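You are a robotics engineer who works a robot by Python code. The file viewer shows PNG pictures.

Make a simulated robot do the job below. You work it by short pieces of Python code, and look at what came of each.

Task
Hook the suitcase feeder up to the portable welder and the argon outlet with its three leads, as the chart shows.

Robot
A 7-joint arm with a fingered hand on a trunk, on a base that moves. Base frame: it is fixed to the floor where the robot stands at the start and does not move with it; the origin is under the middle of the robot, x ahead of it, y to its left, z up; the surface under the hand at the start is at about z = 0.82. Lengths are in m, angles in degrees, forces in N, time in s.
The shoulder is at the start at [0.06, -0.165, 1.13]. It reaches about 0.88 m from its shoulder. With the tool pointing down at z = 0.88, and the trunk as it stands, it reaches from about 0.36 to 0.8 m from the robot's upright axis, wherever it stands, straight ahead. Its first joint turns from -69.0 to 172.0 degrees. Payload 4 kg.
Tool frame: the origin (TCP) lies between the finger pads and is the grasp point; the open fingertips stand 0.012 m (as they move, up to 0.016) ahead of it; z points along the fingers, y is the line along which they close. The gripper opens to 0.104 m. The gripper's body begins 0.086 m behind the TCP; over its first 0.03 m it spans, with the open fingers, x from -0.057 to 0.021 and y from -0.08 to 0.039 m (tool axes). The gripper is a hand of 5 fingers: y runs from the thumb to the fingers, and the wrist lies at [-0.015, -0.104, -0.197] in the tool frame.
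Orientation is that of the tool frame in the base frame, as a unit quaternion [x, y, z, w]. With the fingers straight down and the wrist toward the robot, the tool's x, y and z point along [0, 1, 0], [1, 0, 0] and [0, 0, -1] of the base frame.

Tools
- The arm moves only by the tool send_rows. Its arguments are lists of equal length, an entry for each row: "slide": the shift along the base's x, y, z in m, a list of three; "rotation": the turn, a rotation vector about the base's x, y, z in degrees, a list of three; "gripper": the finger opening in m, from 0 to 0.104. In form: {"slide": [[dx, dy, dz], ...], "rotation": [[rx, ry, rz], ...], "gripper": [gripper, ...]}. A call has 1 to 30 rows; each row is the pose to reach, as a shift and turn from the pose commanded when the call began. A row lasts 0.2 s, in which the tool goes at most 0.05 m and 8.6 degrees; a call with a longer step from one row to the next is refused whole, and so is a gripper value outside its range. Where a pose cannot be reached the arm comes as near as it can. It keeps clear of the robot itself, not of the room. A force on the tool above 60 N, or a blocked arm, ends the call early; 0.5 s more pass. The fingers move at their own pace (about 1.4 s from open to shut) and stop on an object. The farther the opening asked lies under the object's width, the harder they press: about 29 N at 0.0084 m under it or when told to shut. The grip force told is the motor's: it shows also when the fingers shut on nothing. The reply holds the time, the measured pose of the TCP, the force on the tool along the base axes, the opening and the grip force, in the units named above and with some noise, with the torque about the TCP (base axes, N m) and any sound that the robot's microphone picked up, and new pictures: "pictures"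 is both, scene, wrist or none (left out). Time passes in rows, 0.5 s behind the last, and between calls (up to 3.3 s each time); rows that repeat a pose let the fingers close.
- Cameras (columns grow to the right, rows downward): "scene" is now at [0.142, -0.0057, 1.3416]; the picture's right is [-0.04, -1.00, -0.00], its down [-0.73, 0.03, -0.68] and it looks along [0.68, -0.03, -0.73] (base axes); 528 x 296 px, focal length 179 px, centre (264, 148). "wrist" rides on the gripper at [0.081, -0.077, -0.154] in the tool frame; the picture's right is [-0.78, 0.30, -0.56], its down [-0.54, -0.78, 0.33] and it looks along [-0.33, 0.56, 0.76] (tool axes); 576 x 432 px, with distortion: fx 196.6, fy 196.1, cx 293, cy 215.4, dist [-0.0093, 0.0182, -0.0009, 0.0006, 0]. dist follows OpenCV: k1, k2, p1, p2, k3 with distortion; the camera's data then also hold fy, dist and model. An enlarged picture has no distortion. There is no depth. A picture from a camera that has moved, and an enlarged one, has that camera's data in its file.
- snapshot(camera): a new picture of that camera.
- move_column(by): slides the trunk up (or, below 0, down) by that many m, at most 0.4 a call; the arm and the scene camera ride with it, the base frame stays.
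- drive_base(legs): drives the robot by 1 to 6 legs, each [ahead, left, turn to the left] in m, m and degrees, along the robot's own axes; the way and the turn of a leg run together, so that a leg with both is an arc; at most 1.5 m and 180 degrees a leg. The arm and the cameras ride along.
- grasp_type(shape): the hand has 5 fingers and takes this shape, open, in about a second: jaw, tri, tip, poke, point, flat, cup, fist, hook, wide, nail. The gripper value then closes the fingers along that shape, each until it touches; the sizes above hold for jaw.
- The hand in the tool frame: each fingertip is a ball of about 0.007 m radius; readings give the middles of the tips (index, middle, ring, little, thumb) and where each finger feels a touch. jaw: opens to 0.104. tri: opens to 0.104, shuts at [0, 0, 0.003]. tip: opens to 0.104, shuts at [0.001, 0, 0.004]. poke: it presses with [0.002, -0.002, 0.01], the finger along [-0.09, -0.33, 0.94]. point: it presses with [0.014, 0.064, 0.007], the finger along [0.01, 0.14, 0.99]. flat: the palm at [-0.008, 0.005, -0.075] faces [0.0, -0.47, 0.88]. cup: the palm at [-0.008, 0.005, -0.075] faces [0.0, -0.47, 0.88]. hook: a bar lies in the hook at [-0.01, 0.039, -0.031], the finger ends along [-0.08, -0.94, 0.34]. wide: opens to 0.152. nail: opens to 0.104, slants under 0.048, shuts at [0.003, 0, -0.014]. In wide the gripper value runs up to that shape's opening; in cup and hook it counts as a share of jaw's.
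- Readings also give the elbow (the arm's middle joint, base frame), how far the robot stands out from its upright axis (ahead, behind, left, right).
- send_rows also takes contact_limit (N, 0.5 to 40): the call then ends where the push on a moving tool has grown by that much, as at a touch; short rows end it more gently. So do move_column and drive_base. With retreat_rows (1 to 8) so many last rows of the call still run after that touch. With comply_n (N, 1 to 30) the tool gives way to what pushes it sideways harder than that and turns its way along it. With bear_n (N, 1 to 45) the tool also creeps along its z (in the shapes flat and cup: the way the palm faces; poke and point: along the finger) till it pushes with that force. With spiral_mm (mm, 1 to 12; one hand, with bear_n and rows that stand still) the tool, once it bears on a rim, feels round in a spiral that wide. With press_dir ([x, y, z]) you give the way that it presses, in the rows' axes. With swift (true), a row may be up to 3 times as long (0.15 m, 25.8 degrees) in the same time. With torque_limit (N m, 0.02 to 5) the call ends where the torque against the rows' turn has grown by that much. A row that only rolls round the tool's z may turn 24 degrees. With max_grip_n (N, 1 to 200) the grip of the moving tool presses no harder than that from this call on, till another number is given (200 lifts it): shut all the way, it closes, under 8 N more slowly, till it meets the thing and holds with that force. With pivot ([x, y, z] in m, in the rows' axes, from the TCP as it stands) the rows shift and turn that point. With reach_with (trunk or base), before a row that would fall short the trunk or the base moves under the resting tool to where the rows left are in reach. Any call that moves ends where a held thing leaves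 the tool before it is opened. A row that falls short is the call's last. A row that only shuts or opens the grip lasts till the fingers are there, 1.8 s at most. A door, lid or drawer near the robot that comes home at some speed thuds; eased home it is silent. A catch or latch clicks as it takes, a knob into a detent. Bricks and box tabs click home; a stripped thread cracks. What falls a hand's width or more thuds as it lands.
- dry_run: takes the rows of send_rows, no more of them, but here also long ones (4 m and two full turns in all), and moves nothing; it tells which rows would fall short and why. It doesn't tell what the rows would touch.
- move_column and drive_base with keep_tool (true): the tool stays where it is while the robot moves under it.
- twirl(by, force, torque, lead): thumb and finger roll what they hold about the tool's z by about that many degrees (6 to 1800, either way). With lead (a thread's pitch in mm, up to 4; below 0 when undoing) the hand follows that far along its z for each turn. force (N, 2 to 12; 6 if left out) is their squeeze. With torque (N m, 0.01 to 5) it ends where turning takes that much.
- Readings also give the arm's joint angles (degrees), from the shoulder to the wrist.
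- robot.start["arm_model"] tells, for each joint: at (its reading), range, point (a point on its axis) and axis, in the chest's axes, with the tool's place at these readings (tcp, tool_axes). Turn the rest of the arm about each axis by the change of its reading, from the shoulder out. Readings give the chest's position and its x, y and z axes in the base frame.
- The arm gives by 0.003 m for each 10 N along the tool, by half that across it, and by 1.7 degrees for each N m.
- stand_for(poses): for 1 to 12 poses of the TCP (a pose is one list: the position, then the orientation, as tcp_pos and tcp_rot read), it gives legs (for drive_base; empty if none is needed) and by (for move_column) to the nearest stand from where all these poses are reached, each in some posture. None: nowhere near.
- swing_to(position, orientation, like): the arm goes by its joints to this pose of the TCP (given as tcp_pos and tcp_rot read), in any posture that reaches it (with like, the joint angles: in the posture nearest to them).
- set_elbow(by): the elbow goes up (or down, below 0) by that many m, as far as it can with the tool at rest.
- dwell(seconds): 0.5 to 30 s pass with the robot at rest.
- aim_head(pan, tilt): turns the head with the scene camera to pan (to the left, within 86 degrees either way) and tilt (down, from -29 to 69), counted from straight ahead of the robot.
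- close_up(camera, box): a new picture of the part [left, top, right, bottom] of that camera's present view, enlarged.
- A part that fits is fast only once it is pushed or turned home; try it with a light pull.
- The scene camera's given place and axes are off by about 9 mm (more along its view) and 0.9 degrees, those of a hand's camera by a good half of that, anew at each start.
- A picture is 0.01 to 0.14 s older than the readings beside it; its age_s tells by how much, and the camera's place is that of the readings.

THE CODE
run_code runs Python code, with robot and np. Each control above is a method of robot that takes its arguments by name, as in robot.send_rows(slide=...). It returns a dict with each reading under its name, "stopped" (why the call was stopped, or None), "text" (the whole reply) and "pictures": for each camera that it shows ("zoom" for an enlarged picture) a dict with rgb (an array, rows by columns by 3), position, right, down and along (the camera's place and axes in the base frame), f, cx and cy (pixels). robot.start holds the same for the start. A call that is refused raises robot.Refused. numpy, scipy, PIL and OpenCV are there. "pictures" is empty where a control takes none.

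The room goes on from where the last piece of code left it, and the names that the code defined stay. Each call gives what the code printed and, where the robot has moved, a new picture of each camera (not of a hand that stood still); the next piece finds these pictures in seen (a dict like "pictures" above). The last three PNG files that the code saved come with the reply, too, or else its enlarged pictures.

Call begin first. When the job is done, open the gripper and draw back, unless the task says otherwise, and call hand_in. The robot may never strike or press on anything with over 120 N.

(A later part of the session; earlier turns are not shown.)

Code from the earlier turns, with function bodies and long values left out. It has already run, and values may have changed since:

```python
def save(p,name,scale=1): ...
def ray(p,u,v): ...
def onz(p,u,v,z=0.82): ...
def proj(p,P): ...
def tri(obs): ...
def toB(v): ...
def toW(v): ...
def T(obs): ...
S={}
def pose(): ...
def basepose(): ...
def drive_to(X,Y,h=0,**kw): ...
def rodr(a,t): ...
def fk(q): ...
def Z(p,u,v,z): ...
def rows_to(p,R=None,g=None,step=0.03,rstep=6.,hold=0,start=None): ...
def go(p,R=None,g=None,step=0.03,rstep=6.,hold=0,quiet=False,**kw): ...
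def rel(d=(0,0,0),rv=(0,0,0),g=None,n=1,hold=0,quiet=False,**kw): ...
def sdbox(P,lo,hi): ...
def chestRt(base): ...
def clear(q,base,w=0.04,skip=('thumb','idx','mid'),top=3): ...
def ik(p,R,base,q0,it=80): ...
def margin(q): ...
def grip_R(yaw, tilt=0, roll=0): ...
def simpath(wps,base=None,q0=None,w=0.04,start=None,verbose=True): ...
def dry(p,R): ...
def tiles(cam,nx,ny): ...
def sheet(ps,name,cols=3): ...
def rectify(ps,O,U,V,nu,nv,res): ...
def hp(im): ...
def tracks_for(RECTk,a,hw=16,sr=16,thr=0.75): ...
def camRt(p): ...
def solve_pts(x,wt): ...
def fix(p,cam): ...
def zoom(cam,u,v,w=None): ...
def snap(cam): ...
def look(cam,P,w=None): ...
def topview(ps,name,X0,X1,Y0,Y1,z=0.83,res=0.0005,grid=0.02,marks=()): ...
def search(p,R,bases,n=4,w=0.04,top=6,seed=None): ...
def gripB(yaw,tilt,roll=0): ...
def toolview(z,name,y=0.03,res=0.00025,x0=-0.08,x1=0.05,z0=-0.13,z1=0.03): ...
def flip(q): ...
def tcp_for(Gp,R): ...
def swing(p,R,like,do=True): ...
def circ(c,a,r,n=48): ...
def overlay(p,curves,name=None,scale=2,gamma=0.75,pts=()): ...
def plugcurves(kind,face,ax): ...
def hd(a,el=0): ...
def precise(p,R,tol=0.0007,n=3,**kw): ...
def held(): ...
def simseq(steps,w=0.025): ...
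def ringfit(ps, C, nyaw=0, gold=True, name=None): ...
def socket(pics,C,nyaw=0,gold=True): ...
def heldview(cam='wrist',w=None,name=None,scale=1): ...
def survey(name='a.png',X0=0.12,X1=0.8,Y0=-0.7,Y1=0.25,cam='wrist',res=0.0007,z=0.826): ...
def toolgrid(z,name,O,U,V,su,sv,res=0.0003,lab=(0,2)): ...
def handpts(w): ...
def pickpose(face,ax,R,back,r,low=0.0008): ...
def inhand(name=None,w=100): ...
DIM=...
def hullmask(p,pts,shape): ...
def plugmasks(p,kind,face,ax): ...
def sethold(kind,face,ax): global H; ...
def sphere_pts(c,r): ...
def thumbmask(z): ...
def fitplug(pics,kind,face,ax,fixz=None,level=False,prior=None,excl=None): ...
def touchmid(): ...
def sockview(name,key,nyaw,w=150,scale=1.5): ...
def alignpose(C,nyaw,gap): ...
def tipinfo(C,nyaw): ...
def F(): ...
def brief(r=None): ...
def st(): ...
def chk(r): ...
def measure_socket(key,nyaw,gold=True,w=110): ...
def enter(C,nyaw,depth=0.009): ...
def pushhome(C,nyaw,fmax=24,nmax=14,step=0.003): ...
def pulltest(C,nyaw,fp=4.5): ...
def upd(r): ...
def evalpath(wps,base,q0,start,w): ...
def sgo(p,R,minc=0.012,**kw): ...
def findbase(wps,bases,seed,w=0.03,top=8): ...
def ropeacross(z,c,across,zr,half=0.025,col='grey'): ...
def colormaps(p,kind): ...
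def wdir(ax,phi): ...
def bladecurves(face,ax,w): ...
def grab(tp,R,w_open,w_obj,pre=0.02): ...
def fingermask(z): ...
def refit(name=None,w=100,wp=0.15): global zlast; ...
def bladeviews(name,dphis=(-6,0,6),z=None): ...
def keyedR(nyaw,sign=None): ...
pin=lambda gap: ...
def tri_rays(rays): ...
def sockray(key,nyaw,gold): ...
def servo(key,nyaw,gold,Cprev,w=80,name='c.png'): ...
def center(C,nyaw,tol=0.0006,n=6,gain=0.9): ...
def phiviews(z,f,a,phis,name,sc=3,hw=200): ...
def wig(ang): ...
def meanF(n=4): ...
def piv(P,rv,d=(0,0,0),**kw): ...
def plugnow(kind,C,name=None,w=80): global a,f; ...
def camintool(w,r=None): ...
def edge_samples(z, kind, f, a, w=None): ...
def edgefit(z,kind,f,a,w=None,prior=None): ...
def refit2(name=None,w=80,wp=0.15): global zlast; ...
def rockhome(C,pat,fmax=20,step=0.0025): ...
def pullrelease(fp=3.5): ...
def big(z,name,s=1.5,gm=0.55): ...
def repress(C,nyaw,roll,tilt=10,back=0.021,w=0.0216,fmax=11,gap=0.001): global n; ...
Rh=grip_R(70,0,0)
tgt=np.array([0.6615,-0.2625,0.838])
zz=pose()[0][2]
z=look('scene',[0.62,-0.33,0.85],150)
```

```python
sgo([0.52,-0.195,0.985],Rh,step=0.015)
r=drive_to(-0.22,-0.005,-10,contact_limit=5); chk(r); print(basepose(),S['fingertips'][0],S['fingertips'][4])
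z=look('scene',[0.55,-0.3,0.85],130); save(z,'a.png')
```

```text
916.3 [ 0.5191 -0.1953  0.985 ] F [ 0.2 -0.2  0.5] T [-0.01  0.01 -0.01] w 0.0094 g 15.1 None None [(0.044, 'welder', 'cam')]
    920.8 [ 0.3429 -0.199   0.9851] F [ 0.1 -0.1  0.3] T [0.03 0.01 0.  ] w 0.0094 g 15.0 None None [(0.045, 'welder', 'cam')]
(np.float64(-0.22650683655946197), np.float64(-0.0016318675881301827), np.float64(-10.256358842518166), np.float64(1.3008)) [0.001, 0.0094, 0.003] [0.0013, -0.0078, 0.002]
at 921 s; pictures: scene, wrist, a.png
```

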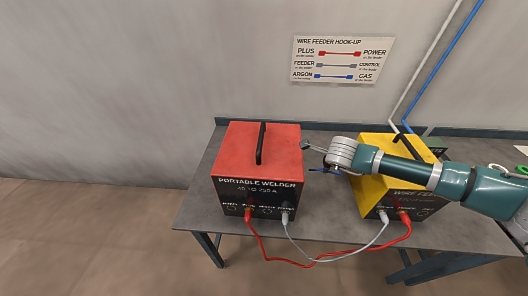

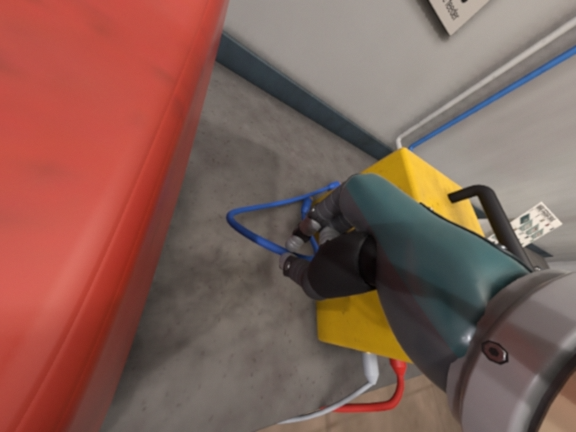

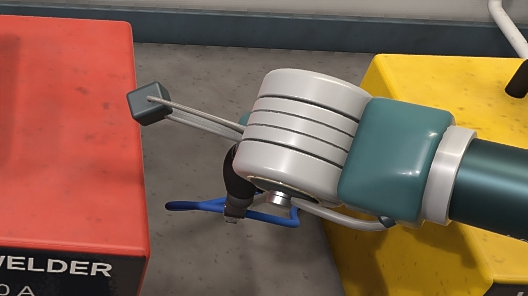

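```python
z=look('wrist',[0.56,-0.33,0.83],110); save(z,'a.png')
topview([z],'b.png',0.40,0.78,-0.52,-0.16,z=0.828,res=0.0005,grid=0.05)
```

```text
at 921 s; pictures: a.png, b.png
```

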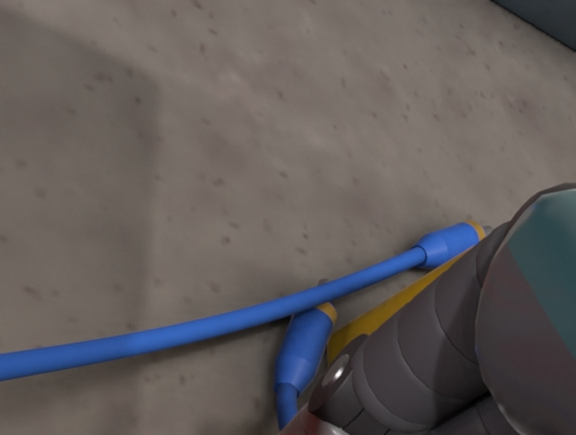

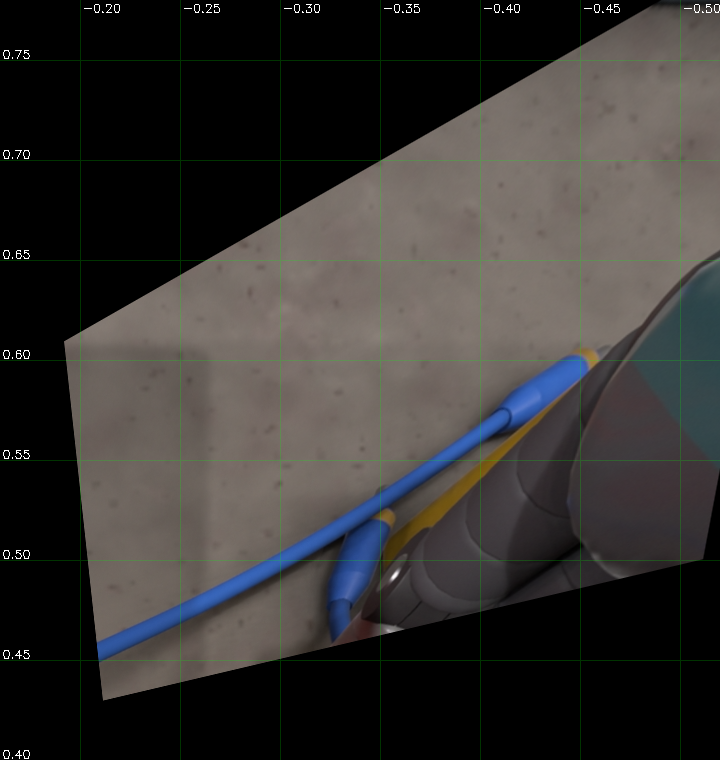

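```python
sgo([0.32,-0.165,1.0],Rh,step=0.012); print(S['fingertips'][0],S['fingertips'][4])
z=look('wrist',[0.48,-0.3,0.83],150); save(z,'a.png')
simseq([('base',[-0.34,0.0,-10,1.3])])
r=drive_to(-0.34,0.0,-10,contact_limit=4); chk(r); print(basepose(),S['fingertips'][0],S['fingertips'][4])
z=look('wrist',[0.44,-0.28,0.83],150); save(z,'b.png')
z=look('scene',[0.42,-0.27,0.85],110); save(z,'c.png')
```

```text
922.2 [ 0.3197 -0.1664  1.0026] F [-0.2 -0.5 -0.3] T [-0.02 -0.   -0.01] w 0.0094 g 15.5 None None [(0.029, 'welder', 'thumbb')]
[0.001, 0.0094, 0.003] [0.0013, -0.0078, 0.002]
base [ -0.34   0.   -10.     1.3 ] tcp [ 0.2073 -0.162   1.0045] err 0.0000 margin 999 worst (0.026, 'welder', 'thumbb') q [  87.   36. -103.  106. -136.   74.  -88.]
    925.4 [ 0.2117 -0.1644  1.0018] F [ 0.3 -0.6 -1.1] T [-0.01  0.01 -0.02] w 0.0094 g 15.3 None None [(0.038, 'welder', 'thumbb')]
(np.float64(-0.3366306721606543), np.float64(2.367838874984808e-05), np.float64(-10.179948297138592), np.float64(1.2996)) [0.001, 0.0094, 0.003] [0.0013, -0.0078, 0.002]
at 926 s; pictures: scene, wrist, a.png, b.png, c.png
```

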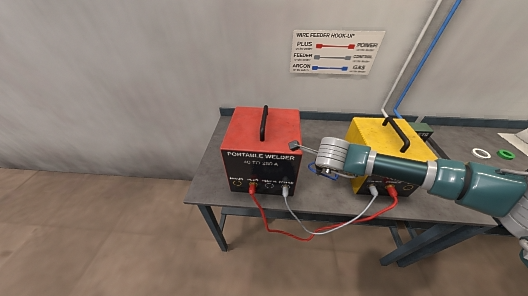

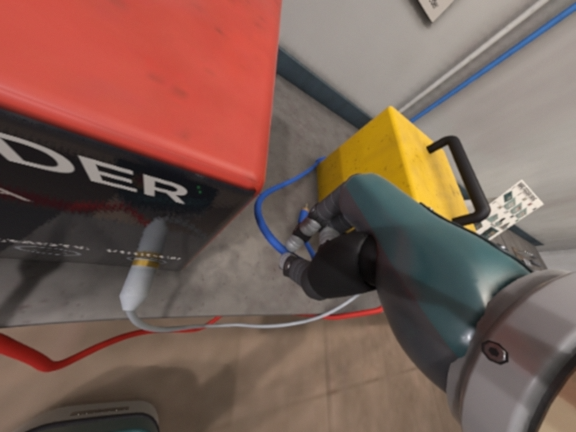

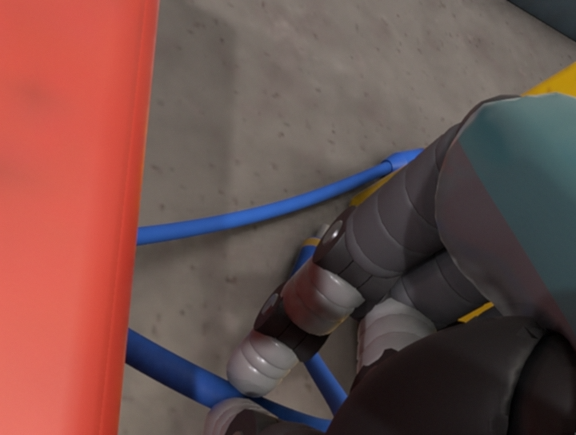

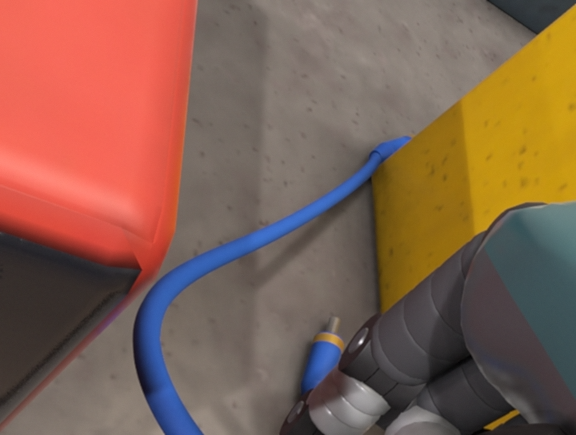

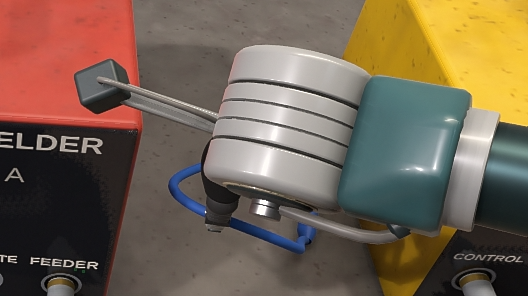

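```python
simseq([('base',[-0.44,0.0,-10,1.3]),('go',[0.085,-0.15,0.92],Rh)])
r=drive_to(-0.42,0.0,-10,contact_limit=4); chk(r); print(basepose(),S['fingertips'][0],S['fingertips'][4])
sgo([0.085,-0.15,0.92],Rh,step=0.012,contact_limit=4)
z=look('wrist',[0.40,-0.28,0.83],150); save(z,'b.png')
z=look('scene',[0.38,-0.27,0.85],100); save(z,'c.png')
```

```text
base [ -0.44   0.   -10.     1.3 ] tcp [ 0.1073 -0.1612  1.0036] err 0.0000 margin 999 worst (0.038, 'welder', 'thumbb') q [  87.   36. -103.  106. -136.   74.  -88.]
[ 0.085 -0.15   0.92 ] err 0.0000 margin 18 worst (0.083, 'welder', 'idx2') q [  78.   34. -108.  104. -146.   71.  -81.] [(0.09, 'welder', 'idx2'), (0.128, 'bench', 'idx2')]
    928.1 [ 0.1275 -0.164   1.0008] F [ 0.3 -0.  -0.8] T [0.01 0.02 0.02] w 0.0094 g 14.8 None None [(0.074, 'welder', 'idx2')]
(np.float64(-0.42206641524613014), np.float64(-0.0008894499880826478), np.float64(-10.08107459129991), np.float64(1.3011)) [0.001, 0.0094, 0.003] [0.0013, -0.0078, 0.002]
    932.8 [ 0.0835 -0.1489  0.9205] F [-0.4  0.4 -0.1] T [0.01 0.02 0.  ] w 0.0094 g 15.3 None None [(0.096, 'welder', 'idx2')]
at 933 s; pictures: scene, wrist, b.png, c.png
```

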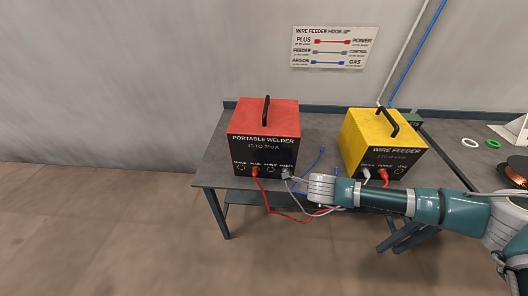

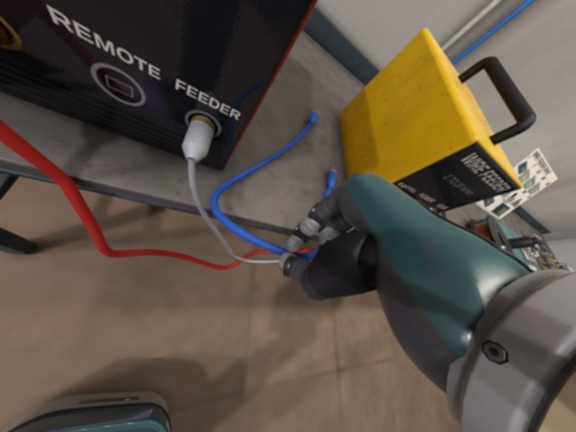

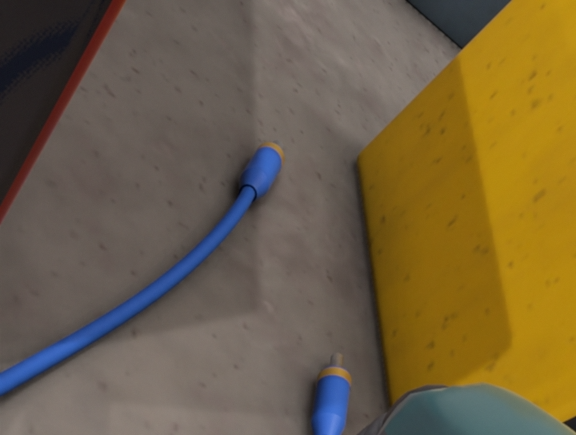

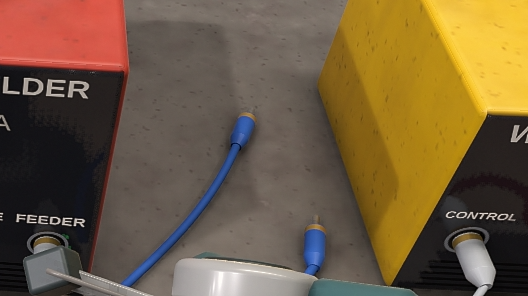

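```python
sgo([0.14,-0.165,0.845],Rh,step=0.012,contact_limit=4,minc=0.008)
rel(g=0.03,hold=2,quiet=True,max_grip_n=200); st()
sgo([0.13,-0.18,0.93],Rh,step=0.02)
r=upd(robot.grasp_type(shape='tri')); rel(g=0.034,hold=1,quiet=True)
sgo([0.13,-0.27,1.0],grip_R(-10,8,0),hold=1); upd(robot.dwell(seconds=0.5))
t=survey('a.png',X0=0.10,X1=0.56,Y0=-0.42,Y1=-0.04,res=0.0005,z=0.826)
```

```text
937.0 [ 0.1438 -0.1655  0.8434] F [-0.9  0.2 -0.6] T [0.02 0.02 0.01] w 0.0094 g 15.1 None None [(0.054, 'bench', 'idx2')]
    938.7 [ 0.1437 -0.1653  0.8439] F [-0.5  0.1  0. ] T [ 0.03  0.02 -0.04] w 0.0315 g 0.1 None None [(0.055, 'bench', 'idx2')]
    940.2 [ 0.1302 -0.1802  0.933 ] F [-0.2 -0.1  1.4] T [-0.03 -0.03  0.01] w 0.0302 g 0.0 None None [(0.086, 'welder', 'idx2')]
    946.7 [ 0.1287 -0.2708  0.9972] F [ 0.3 -0.6 -0.6] T [-0.   -0.01  0.  ] w 0.0337 g 0.1 None None [(0.106, 'welder', 'wrist')]
at 947 s; pictures: scene, wrist, a.png
```

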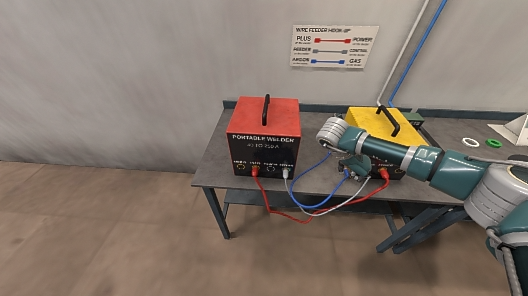

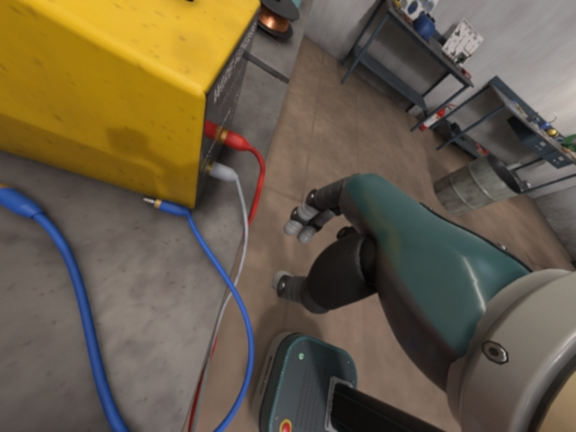

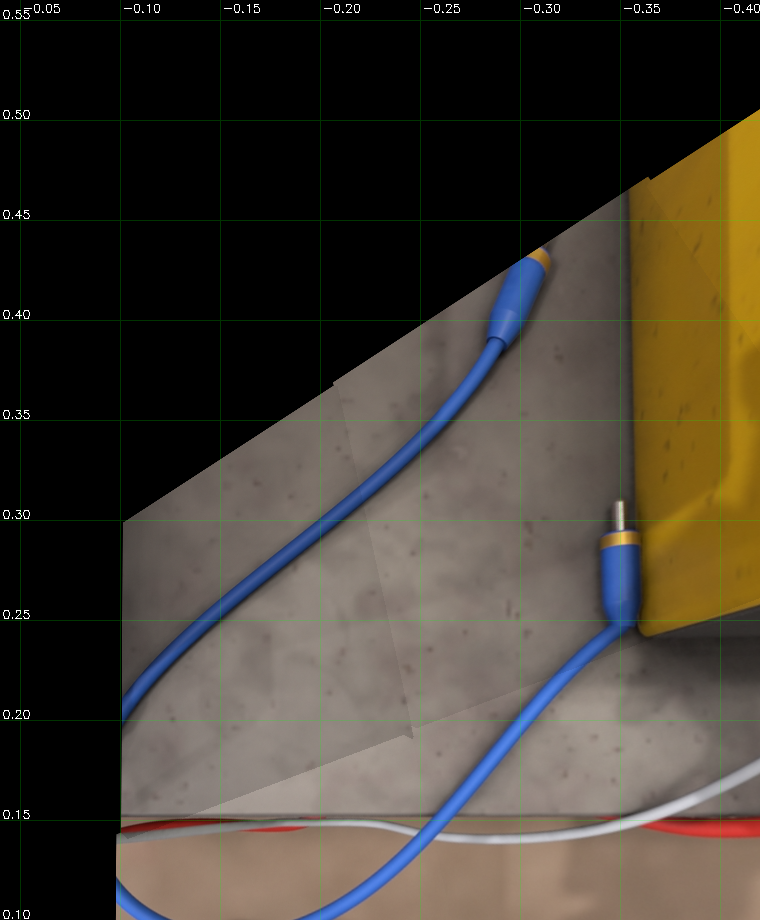

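```python
z=look('wrist',[0.275,-0.349,0.828],70); f1,a1=fitplug([z],'blue',[0.295,-0.349,0.829],hd(0),fixz=0.829,level=True); overlay(z,plugcurves('blue',f1,a1),'a.png',1.5)
fB=np.array([0.435,-0.309,0.829]); aB=hd(-24)
Rp=grip_R(-24,7,-8); tp=pickpose(fB,aB,Rp,0.021,0.0095,0.001)
wps=[(tp+[0,0,.2],Rp),(tp+[0,0,.05],Rp),(tp,Rp)]
bases=[[X,Y,h,z] for X in (-0.25,-0.18,-0.1) for Y in (-0.1,0.0,0.1) for h in (-20,-5,10) for z in (1.3,1.4)]
findbase(wps,bases,S['joint angles'],w=0.03,top=8); print(basepose(),S['joint angles'])
```

```text
fit face [ 0.2916 -0.3486  0.829 ] heading 0.7 elev 0.0 loss 19.23
tip heights [0.0147 0.0126 0.0108]
18 [-0.1, 0.1, 10, 1.4] (0.01, 'feeder', 'idx2') [  77.   64. -105.   89. -122.  101.  -24.] [  56.   44. -108.   55. -121.   77.  -22.]
16 [-0.1, 0.1, -5, 1.4] (0.01, 'feeder', 'idx2') [  78.   43. -105.   79. -123.  102.  -28.] [  58.   24. -107.   40. -126.   79.  -30.]
14 [-0.18, 0.0, 10, 1.4] (0.01, 'feeder', 'idx2') [  77.   44. -102.   71. -118.  105.  -24.] [  55.   19. -103.   21. -118.   79.  -34.]
12 [-0.18, 0.1, -5, 1.3] (0.01, 'feeder', 'idx2') [  87.   34. -102.   62. -121.  106.  -42.] [  67.   19. -105.   31. -123.   85.  -43.]
10 [-0.18, 0.1, 10, 1.3] (0.01, 'feeder', 'idx2') [  88.   58. -102.   75. -120.  108.  -38.] [  67.   44. -105.   51. -120.   86.  -33.]
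10 [-0.1, 0.0, 10, 1.4] (0.01, 'feeder', 'idx2') [  76.   55. -103.   92. -117.  108.  -13.] [  56.   37. -106.   59. -122.   86.  -14.]
8 [-0.1, 0.0, -5, 1.4] (0.01, 'feeder', 'idx2') [  77.   34. -103.   82. -119.  110.  -18.] [  58.   17. -107.   45. -126.   87.  -22.]
8 [-0.1, 0.1, -20, 1.3] (0.01, 'feeder', 'idx2') [  87.   25. -102.   74. -121.  110.  -37.] [  69.   14. -107.   50. -128.   91.  -35.]
(np.float64(-0.41998788056357805), np.float64(-0.0005293200484379833), np.float64(-10.08107459129991), np.float64(1.2962)) [84.5, 29.8, -99.5, 86.7, -119.9, 106.0, -30.3]
at 947 s; pictures: a.png
```

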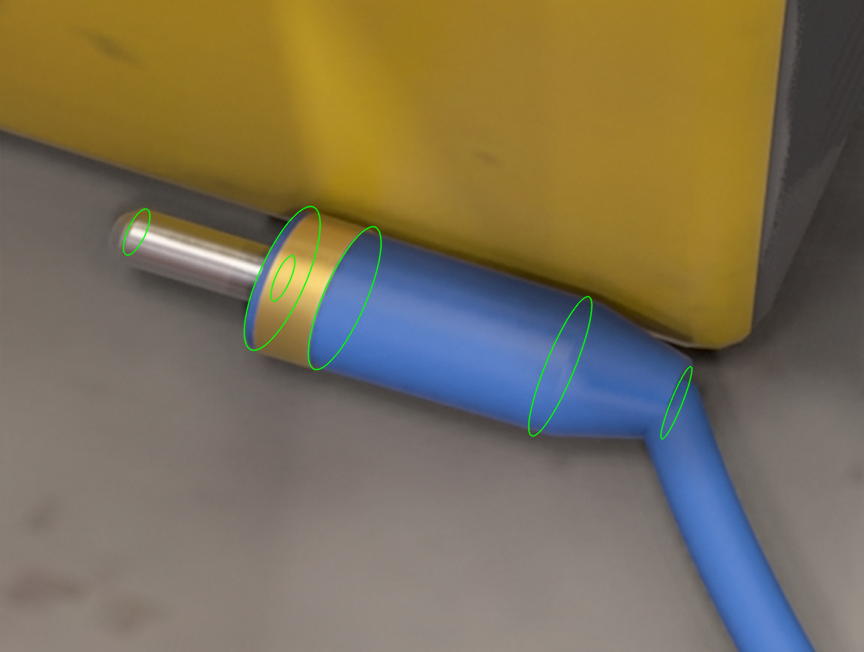

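```python
DIM['blue'].update(R=0.0092,Rg=0.0095,rp=0.0036,Lp=0.018)
q=simseq([('keep',[-0.42,0,-10,1.39]),('go',[0.13,-0.28,0.97],grip_R(-10,8,0)),('base',[-0.2,0.0,-10,1.39]),('keep',[-0.2,0.1,-5,1.39]),('base',[-0.12,0.1,-5,1.39]),('go',tp+[0,0,0.06],Rp),('go',tp,Rp)])
```

```text
keep [ -0.42   0.   -10.     1.39] tcp [ 0.1286 -0.2709  0.9968] err 0.0001 margin 10 worst (0.103, 'welder', 'wrist') q [  76.   26. -103.   78. -125.   97.  -29.]
[ 0.13 -0.28  0.97] err 0.0000 margin 20 worst (0.092, 'welder', 'wrist') q [  73.   26. -104.   75. -127.   93.  -29.] [(0.092, 'welder', 'wrist'), (0.111, 'feeder', 'idx2')]
base [ -0.2    0.   -10.     1.39] tcp [ 0.35 -0.28  0.97] err 0.0000 margin 999 worst (0.024, 'feeder', 'idx2') q [  73.   26. -104.   75. -127.   93.  -29.]
keep [-0.2   0.1  -5.    1.39] tcp [ 0.35 -0.28  0.97] err 0.0000 margin 22 worst (0.024, 'feeder', 'idx2') q [  74.   42. -105.   76. -127.   85.  -36.]
base [-0.12  0.1  -5.    1.39] tcp [ 0.43 -0.28  0.97] err 0.0000 margin 999 worst (0.024, 'feeder', 'idx2') q [  74.   42. -105.   76. -127.   85.  -36.]
[ 0.4157 -0.2999  0.8945] err 0.0001 margin 28 worst (0.011, 'feeder', 'idx2') q [  65.   30. -106.   53. -125.   87.  -30.] [(0.011, 'feeder', 'idx2'), (0.014, 'welder', 'wrist')]
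[ 0.4157 -0.2999  0.8345] err 0.0001 margin 30 worst (0.011, 'feeder', 'idx2') q [  58.   21. -106.   34. -125.   79.  -35.] [(0.011, 'feeder', 'idx2'), (0.014, 'welder', 'wrist')]
at 947 s; pictures: none, as the robot has not moved
```

```python
r=upd(robot.move_column(by=float(1.39-basepose()[3]),keep_tool=True)); chk(r)
sgo([0.13,-0.275,0.97],grip_R(-10,8,2),g=0.03)
r=drive_to(-0.2,0.0,-10,contact_limit=5); chk(r)
r=drive_to(-0.2,0.1,-5,keep_tool=True); chk(r)
r=drive_to(-0.12,0.1,-5,contact_limit=5); chk(r); print(basepose())
sgo([0.415,-0.285,0.90],grip_R(-20,7,-2),hold=1,contact_limit=4,minc=0.008); upd(robot.dwell(seconds=0.5))
z2=look('wrist',fB-0.015*aB,90); f,a=fitplug([z2],'blue',fB,aB,fixz=0.8285,level=True,excl=[thumbmask(z2)|fingermask(z2)])
overlay(z2,plugcurves('blue',f,a),'a.png',1.5)
```

```text
949.3 [ 0.1286 -0.2691  0.9979] F [-0.3 -1.1  0.4] T [-0.01  0.   -0.02] w 0.0337 g 0.1 None None [(0.106, 'welder', 'wrist')]
    950.1 [ 0.1291 -0.2751  0.9705] F [0.5 0.5 0.1] T [-0.02 -0.01  0.  ] w 0.0298 g 0.1 None None [(0.099, 'welder', 'wrist')]
    955.2 [ 0.3479 -0.2815  0.9696] F [-0.3  0.4 -0.4] T [ 0.02 -0.01  0.  ] w 0.0302 g 0.1 None None [(0.02, 'feeder', 'idx2')]
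    959.1 [ 0.3484 -0.2816  0.9694] F [-0.5  0.4  0.3] T [ 0.01 -0.    0.  ] w 0.0302 g 0.0 None None [(0.019, 'feeder', 'idx2')]
    961.5 [ 0.4285 -0.2836  0.9697] F [-0.   0.2 -0.1] T [0.04 0.   0.02] w 0.0302 g 0.0 None None [(0.02, 'feeder', 'idx2')]
(np.float64(-0.11810620625304864), np.float64(0.10129078953445049), np.float64(-4.957282110091473), np.float64(1.3886))
    964.8 [ 0.4152 -0.2828  0.901 ] F [-0.4  0.1  0.6] T [-0.01  0.   -0.01] w 0.0302 g 0.0 None None [(0.016, 'welder', 'wrist')]
fit face [ 0.4355 -0.3093  0.8285] heading -23.5 elev 0.0 loss 59.23
at 965 s; pictures: scene, wrist, a.png
```

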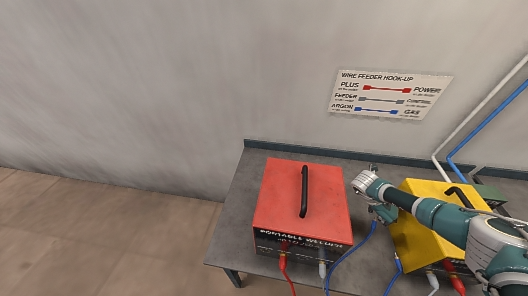

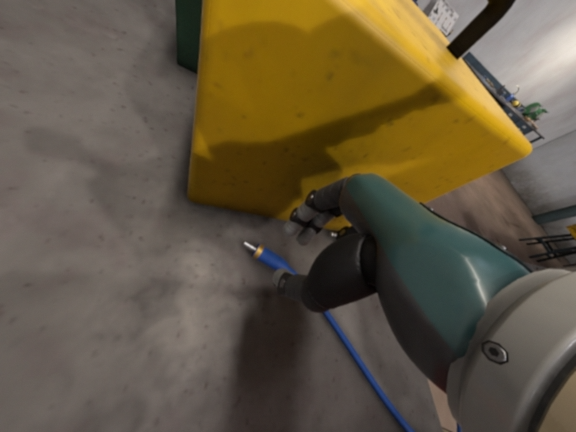

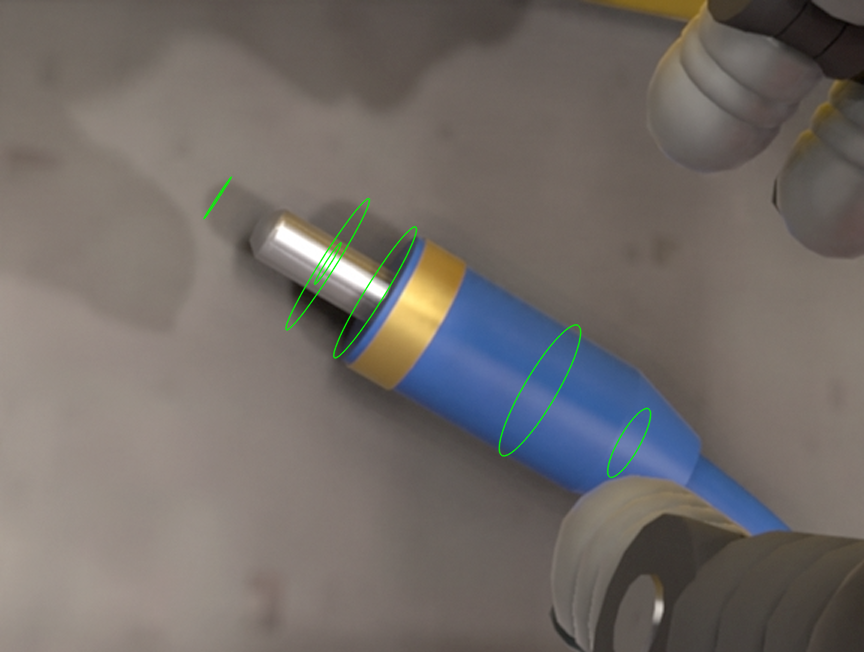

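```python
f,a=fitplug([z2],'blue',f-0.009*a,a,fixz=0.8285,level=True,excl=[thumbmask(z2)|fingermask(z2)])
overlay(z2,plugcurves('blue',f,a),'a.png',1.5)
fB,aB=f,a; hdg=np.degrees(np.arctan2(a[1],a[0]))
for roll in (-3,-5,-7):
    Rp=grip_R(hdg,7,roll); tp=pickpose(fB,aB,Rp,0.020,0.0092,0.0005); simpath([(tp+[0,0,.03],Rp),(tp,Rp)],w=0.028)
```

```text
fit face [ 0.4285 -0.3061  0.8285] heading -23.3 elev 0.0 loss 9.62
tip heights [0.0114 0.0093 0.0103]
[ 0.4099 -0.2979  0.8626] err 0.0000 margin 33 worst (0.009, 'feeder', 'idx2') q [  62.   31. -105.   52. -125.   81.  -30.] [(0.009, 'feeder', 'idx2'), (0.027, 'welder', 'wrist')]
[ 0.4099 -0.2979  0.8326] err 0.0000 margin 36 worst (0.009, 'feeder', 'idx2') q [  59.   27. -105.   44. -125.   77.  -32.] [(0.009, 'feeder', 'idx2'), (0.027, 'welder', 'wrist')]
tip heights [0.0125 0.0104 0.0103]
[ 0.4099 -0.2978  0.8631] err 0.0000 margin 32 worst (0.01, 'feeder', 'idx2') q [  62.   30. -105.   51. -126.   82.  -30.] [(0.01, 'feeder', 'idx2'), (0.021, 'welder', 'wrist')]
[ 0.4099 -0.2978  0.8331] err 0.0000 margin 35 worst (0.01, 'feeder', 'idx2') q [  59.   25. -105.   42. -126.   78.  -32.] [(0.01, 'feeder', 'idx2'), (0.021, 'welder', 'wrist')]
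tip heights [0.0136 0.0114 0.0103]
[ 0.41   -0.2977  0.8637] err 0.0000 margin 31 worst (0.012, 'feeder', 'idx2') q [  62.   28. -106.   49. -126.   83.  -30.] [(0.012, 'feeder', 'idx2'), (0.015, 'welder', 'wrist')]
[ 0.41   -0.2977  0.8337] err 0.0000 margin 34 worst (0.012, 'feeder', 'idx2') q [  58.   24. -106.   40. -126.   79.  -32.] [(0.012, 'feeder', 'idx2'), (0.015, 'welder', 'wrist')]
at 965 s; pictures: a.png
```

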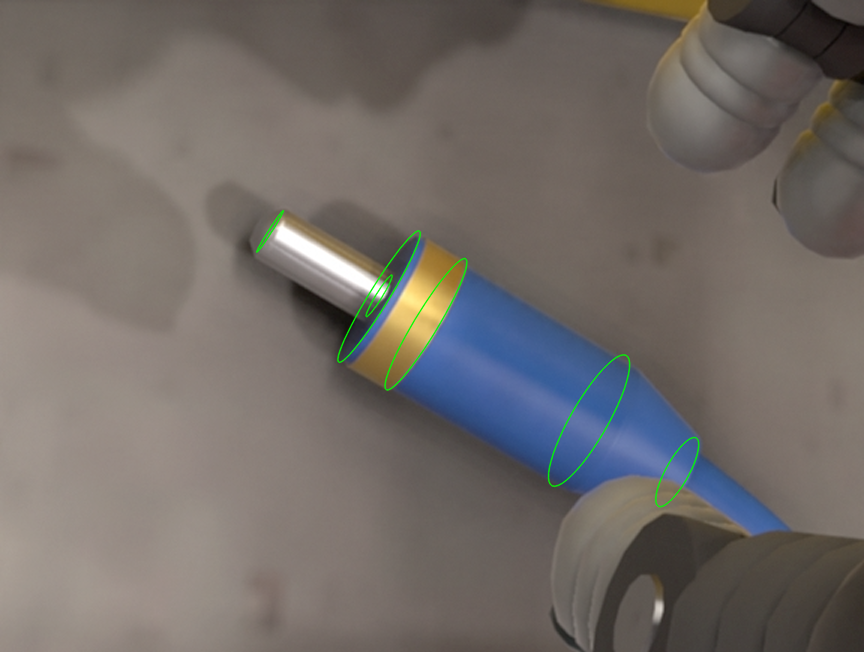

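```python
DIM['blue']['Lp']=0.0195
Rp=grip_R(hdg,6,-3); tp=pickpose(fB,aB,Rp,0.020,0.0092,0.0005)
sgo(tp+[0,0.004,0.04],Rp,g=0.028,contact_limit=4,minc=0.006)
grab(tp,Rp,0.028,0.0184)
z2=look('wrist',fB-0.015*aB,90); f,a=fitplug([z2],'blue',fB,aB,fixz=0.8285,level=True,excl=[thumbmask(z2)|fingermask(z2)]); overlay(z2,plugcurves('blue',f,a),'a.png',1.5)
p,R=pose(); off=R.inv().apply(f-0.020*a-p); print('axis pt in tool',off)
```

```text
tip heights [0.0113 0.0095 0.0103]
    967.0 [ 0.4087 -0.2953  0.8727] F [ 0.1  0.9 -0.2] T [-0.01 -0.02  0.01] w 0.0276 g 0.1 None None [(0.01, 'feeder', 'idx2')]
t 970.2 | p [ 0.4109 -0.2974  0.8531] x [ 0.918 -0.382  0.104] z [ 0.077 -0.087 -0.993] | q [  62   30 -105   50 -125   80  -32] base [-0.118  0.101 -4.952  1.39 ]
  F [-0.1  0.2  0.3] T [ 0.   -0.02 -0.01] w 0.0276 g 0.0
    974.8 [ 0.4081 -0.2979  0.8327] F [0.3 0.1 1.4] T [ 0.01 -0.04  0.01] w 0.0243 g 0.0 [None, None, None, None, [-0.0059, -0.0225, 0.0126]] None [(0.01, 'feeder', 'idx2')]
fit face [ 0.428  -0.3051  0.8285] heading -25.6 elev 0.0 loss 12.67
axis pt in tool [ 0.0008 -0.0022  0.0042]
at 975 s; pictures: scene, wrist, a.png
```

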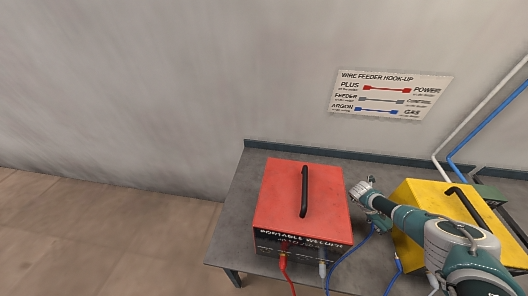

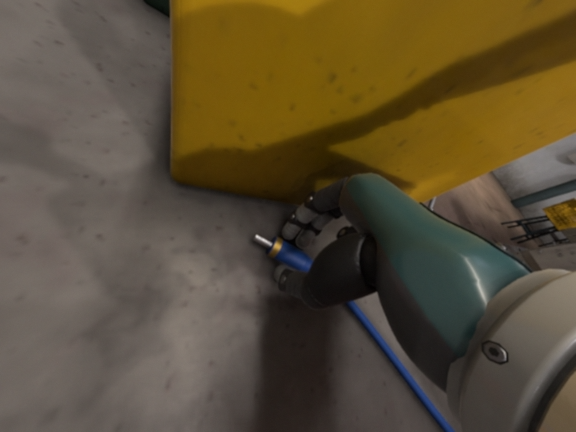

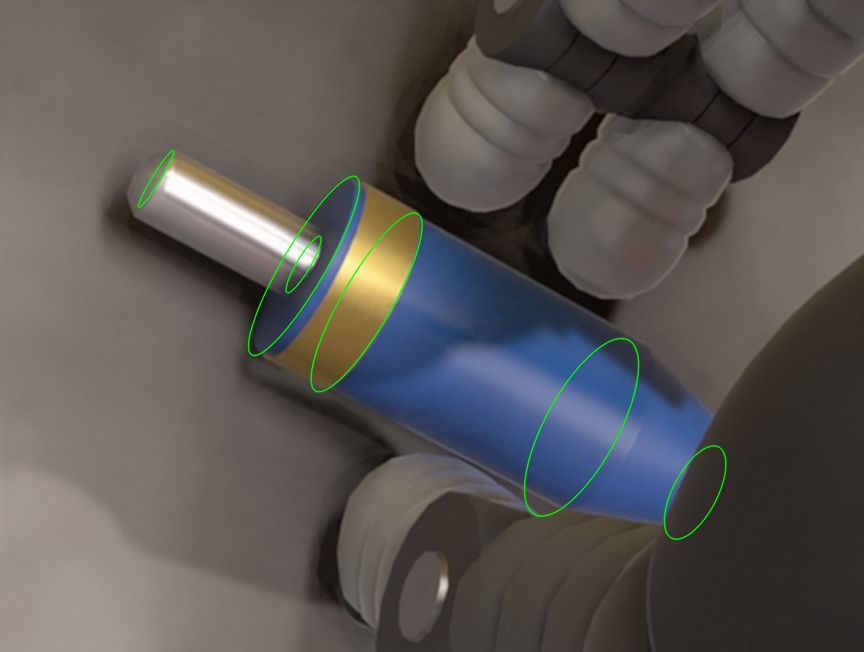

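```python
d=R.apply([0,off[1]*0.6,0]); d[2]=0
rel(d,hold=1,quiet=True)
rel(g=0.0155,hold=1,quiet=True); st(); rel(g=0.005,hold=3,quiet=True); st()
sethold('blue',f,a)
rel([0.0,0.008,0.04],n=5,hold=1,quiet=True); st()
refit2('a.png'); print(S['fingertips'])
```

```text
976.6 [ 0.4106 -0.2984  0.8327] F [0.1 0.2 1.7] T [ 0.01 -0.    0.  ] w 0.0175 g 7.5 [[0.0081, 0.0102, 0.0031], [-0.0088, 0.0095, 0.0028], None, None, [0.0001, -0.009, 0.0031]] None [(0.012, 'feeder', 'idx2')]
    977.6 [ 0.4107 -0.2981  0.8327] F [-0.  -0.   0.2] T [ 0.01 -0.04 -0.02] w 0.0143 g 29.2 [[0.0099, 0.0096, 0.003], [-0.0096, 0.01, 0.0028], None, None, [0.001, -0.0074, 0.0016]] None [(0.015, 'feeder', 'idx2')]
    979.0 [ 0.4072 -0.2923  0.8748] F [0.1 1.4 0.3] T [-0.01 -0.06  0.  ] w 0.0142 g 28.6 [[0.0102, 0.0104, 0.0033], [-0.0112, 0.01, 0.0026], None, None, [0.0, -0.0071, 0.0023]] None [(0.022, 'feeder', 'idx2')]
edgefit -27.2 face [ 0.4266 -0.3     0.871 ] heading -20.7 elev -0.3 wide elev 0.0 in hand [ 0.0203 -0.0005  0.0057] [ 0.9934 -0.0504  0.1031] off mid [-0.0001 -0.0005  0.001 ]
[[0.0105, 0.0139, 0.0034], [-0.0102, 0.0137, 0.003], [-0.0252, -0.0052, -0.0652], [-0.037, -0.0055, -0.0701], [-0.0003, -0.0124, 0.002]]
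at 979 s; pictures: scene, wrist, a.png
```

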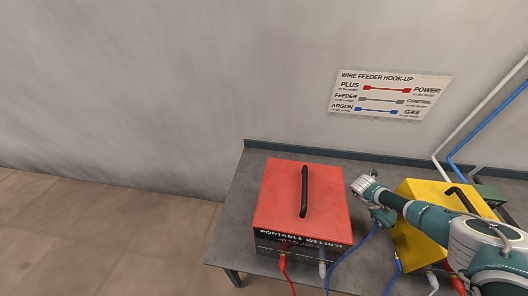

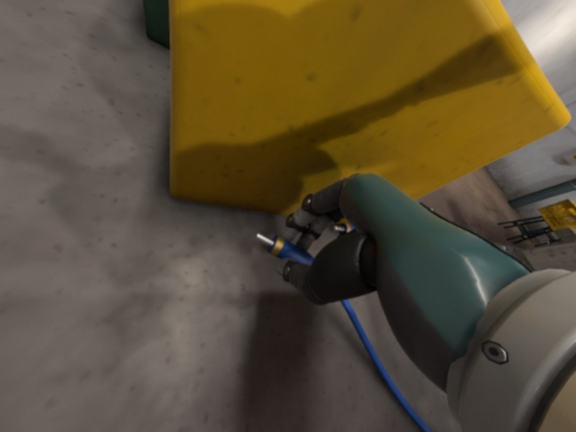

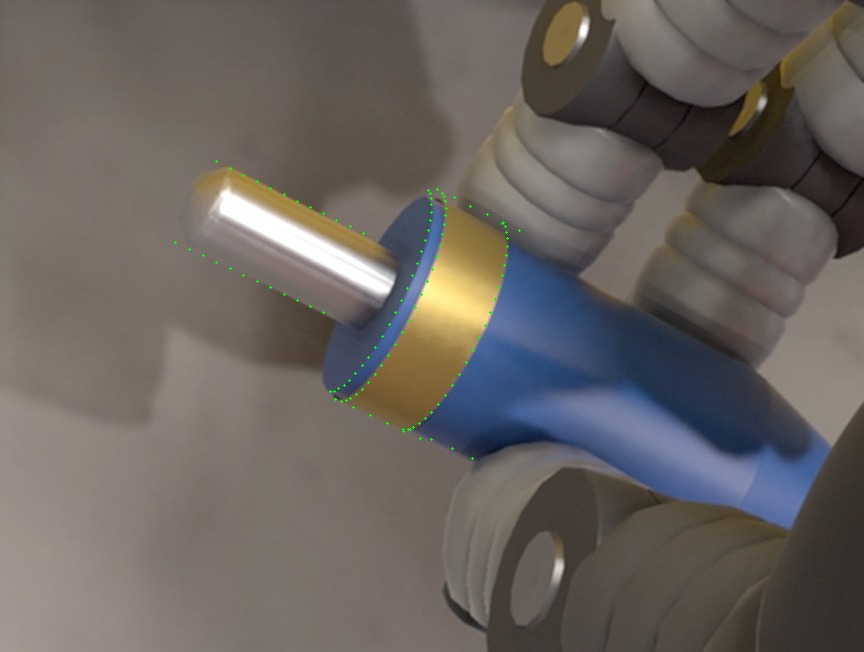

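```python
DIM['blue'].update(R=0.0088,Rg=0.009,rp=0.0037)
simseq([('go',[0.40,-0.275,0.97],grip_R(-10,10,3)),('base',[-0.45,0.1,-5,1.39]),('go',[0.05,-0.22,1.08],grip_R(-5,20,10)),('base',[-0.70,0.2,-5,1.39])])
sgo([0.40,-0.275,0.97],grip_R(-10,10,3),step=0.02)
r=drive_to(-0.45,0.1,-5); chk(r)
sgo([0.05,-0.22,1.08],grip_R(-5,20,10))
r=drive_to(-0.68,0.19,-5); chk(r)
z=look('scene',[0.15,-0.25,0.87],130); save(z,'a.png')
```

```text
[ 0.4   -0.275  0.97 ] err 0.0000 margin 31 worst (0.018, 'feeder', 'idx2') q [  73.   49. -105.   87. -129.   84.  -31.] [(0.028, 'feeder', 'idx2'), (0.055, 'welder', 'wrist')]
base [-0.45  0.1  -5.    1.39] tcp [ 0.0676 -0.2766  0.9699] err 0.0000 margin 999 worst (0.027, 'feeder', 'idx2') q [  73.   49. -105.   87. -129.   84.  -31.]
[ 0.05 -0.22  1.08] err 0.0000 margin 25 worst (0.139, 'welder', 'cam') q [  81.   59. -100.  111. -130.   90.  -24.] [(0.176, 'welder', 'thumb'), (0.214, 'feeder', 'idx')]
base [-0.7   0.2  -5.    1.39] tcp [-0.2  -0.12  1.08] err 0.0000 margin 999 worst (0.176, 'welder', 'thumb') q [  81.   59. -100.  111. -130.   90.  -24.]
    980.8 [ 0.4038 -0.2721  0.9669] F [ 0.6 -0.4 -0.1] T [ 0.04 -0.01  0.01] w 0.0138 g 29.1 [[0.0066, 0.01, 0.0035], [-0.006, 0.01, 0.003], None, None, [0.0005, -0.0082, 0.0024]] None [(0.038, 'feeder', 'idx2')]
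    983.5 [ 0.058  -0.2713  0.969 ] F [-0.1  0.1 -1. ] T [ 0.01 -0.    0.01] w 0.0129 g 28.2 [[0.0078, 0.009, 0.0044], [-0.0113, 0.0102, 0.0031], None, None, [0.0001, -0.0087, 0.004]] None [(0.13, 'welder', 'cam')]
    985.1 [ 0.0534 -0.2208  1.0793] F [ 0.   0.1 -0.9] T [0.   0.   0.02] w 0.0129 g 28.3 [[0.0078, 0.009, 0.0044], [-0.0115, 0.01, 0.0031], None, None, [-0.0006, -0.0069, 0.0033]] None [(0.18, 'welder', 'thumb')]
    987.8 [-0.1559 -0.132   1.0805] F [-0.4  0.6  0.4] T [ 0.01 -0.01  0.  ] w 0.0124 g 28.7 [[0.0067, 0.0054, 0.0034], [-0.0066, 0.0101, 0.0016], None, None, [-0.0045, -0.0095, 0.0022]] None [(0.353, 'welder', 'idx')]
at 989 s; pictures: scene, wrist, a.png
```

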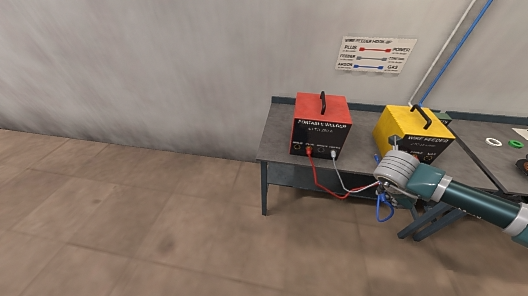

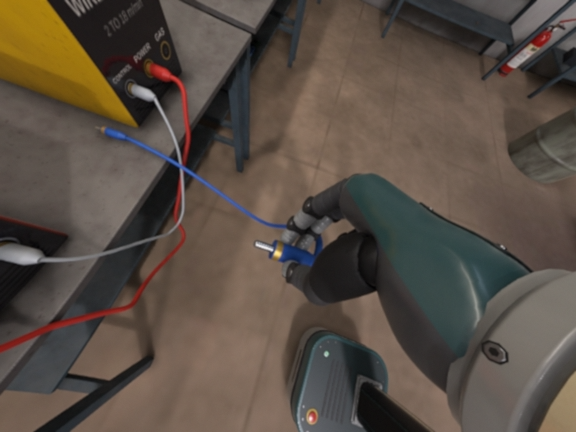

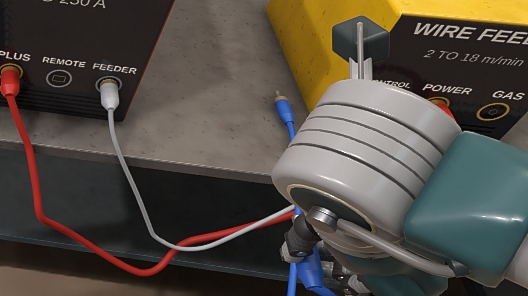

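```python
refit2('a.png'); print(S['fingertips'],S['touch'],S['grasp_force'])
z=look('wrist',[0.24,-0.3,0.83],70); f1,a1=fitplug([z],'blue',[0.27,-0.31,0.828],hd(-10),fixz=0.828,level=True); overlay(z,plugcurves('blue',f1,a1),'b.png',1.2)
```

```text
edgefit -26.5 face [-0.1392 -0.1336  1.0773] heading -10.5 elev -0.1 wide elev 0.0 in hand [0.015  0.0011 0.0086] [0.9424 0.1021 0.3187] off mid [ 0.0002 -0.0007 -0.0003]
[[0.0055, 0.013, 0.0026], [-0.0094, 0.0113, 0.0019], [-0.0248, -0.0041, -0.0657], [-0.0372, -0.0051, -0.0713], [-0.0008, -0.0126, 0.0017]] [[0.0052, 0.0091, 0.0048], [-0.0102, 0.0081, 0.0014], None, None, [-0.002, -0.0088, 0.0032]] 28.8
fit face [ 0.2881 -0.3201  0.828 ] heading 0.9 elev 0.0 loss 5.78
at 989 s; pictures: scene, wrist, a.png, b.png
```

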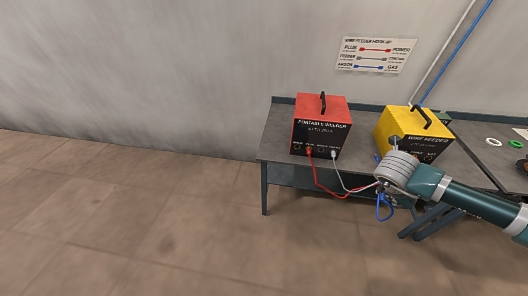

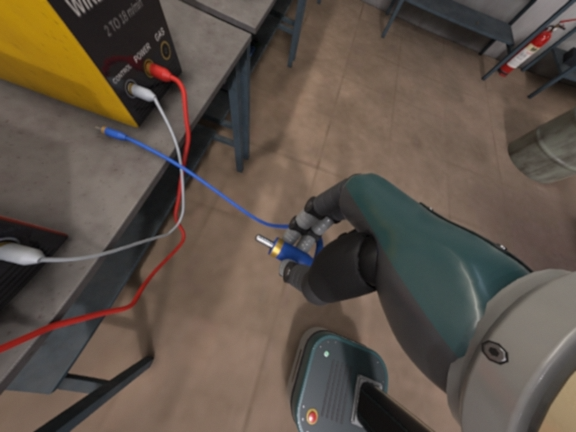

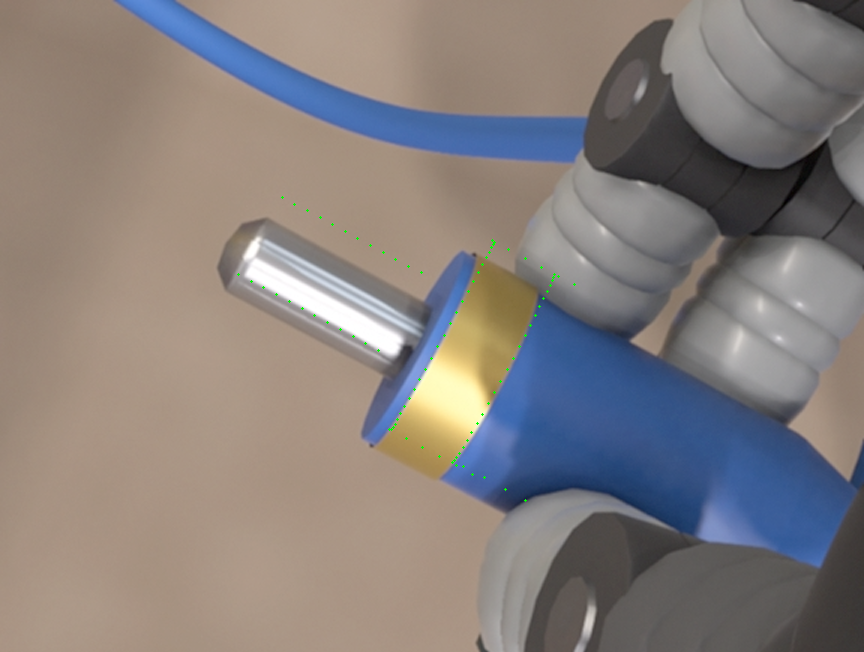

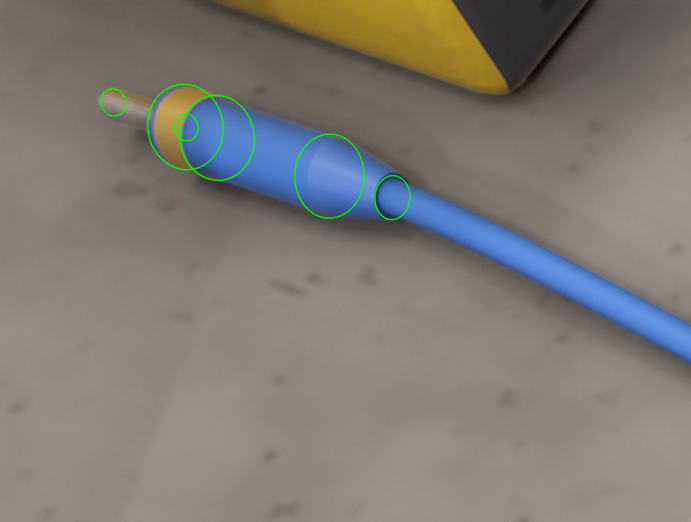

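```python
rel(g=0.0085,hold=2,quiet=True); st(); print(S['fingertips'])
refit('a.png',w=80); st()
for tgt in ([-0.76,0.30],[-0.81,0.37]):
    r=drive_to(*tgt,-5); chk(r)
    z=look('wrist',f1-0.02*a1,70); f1,a1=fitplug([z],'blue',f1,a1,fixz=0.828,level=True)
overlay(z,plugcurves('blue',f1,a1),'b.png',1.2)
```

```text
990.5 [-0.1561 -0.1317  1.0805] F [ 0.4 -0.3 -0.4] T [ 0.03 -0.04  0.01] w 0.0144 g 20.1 [[0.0083, 0.0085, 0.0043], [-0.0093, 0.0084, 0.0035], None, None, [-0.0002, -0.0094, 0.0032]] None [(0.353, 'welder', 'idx')]
[[0.0075, 0.0127, 0.003], [-0.0091, 0.0129, 0.0034], [-0.0248, -0.0041, -0.0657], [-0.0372, -0.0051, -0.0713], [-0.0012, -0.014, 0.0035]]
fit face [-0.1369 -0.1313  1.0788] heading -8.0 elev 8.2 loss 13.45
   in hand [ 0.0174 -0.0015  0.0083] [0.9813 0.0338 0.1897] off touch mid [-0.0002 -0.0017  0.0013]
    990.5 [-0.1561 -0.1317  1.0805] F [ 0.4 -0.3 -0.4] T [ 0.03 -0.04  0.01] w 0.0144 g 20.1 [[0.0083, 0.0085, 0.0043], [-0.0093, 0.0084, 0.0035], None, None, [-0.0002, -0.0094, 0.0032]] None [(0.353, 'welder', 'idx')]
    992.7 [-0.2421 -0.0178  1.0799] F [ 0.3 -0.1 -0.2] T [ 0.03 -0.01 -0.01] w 0.0116 g 10.8 [[0.0086, 0.0092, 0.0042], [-0.0102, 0.0087, 0.005], None, None, [-0.0009, -0.0077, 0.004]] None [(0.436, 'welder', 'idx')]
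fit face [ 0.3086 -0.3921  0.828 ] heading 61.8 elev 0.0 loss 46.12
    995.8 [-0.2927  0.0543  1.0799] F [ 0.7  0.9 -0.6] T [-0.01  0.03  0.01] w 0.0083 g 0.0 None None [(0.487, 'welder', 'idx')]
fit face [ 0.279  -0.4006  0.828 ] heading -131.3 elev 0.0 loss 7.81
at 996 s; pictures: scene, wrist, a.png, b.png
```

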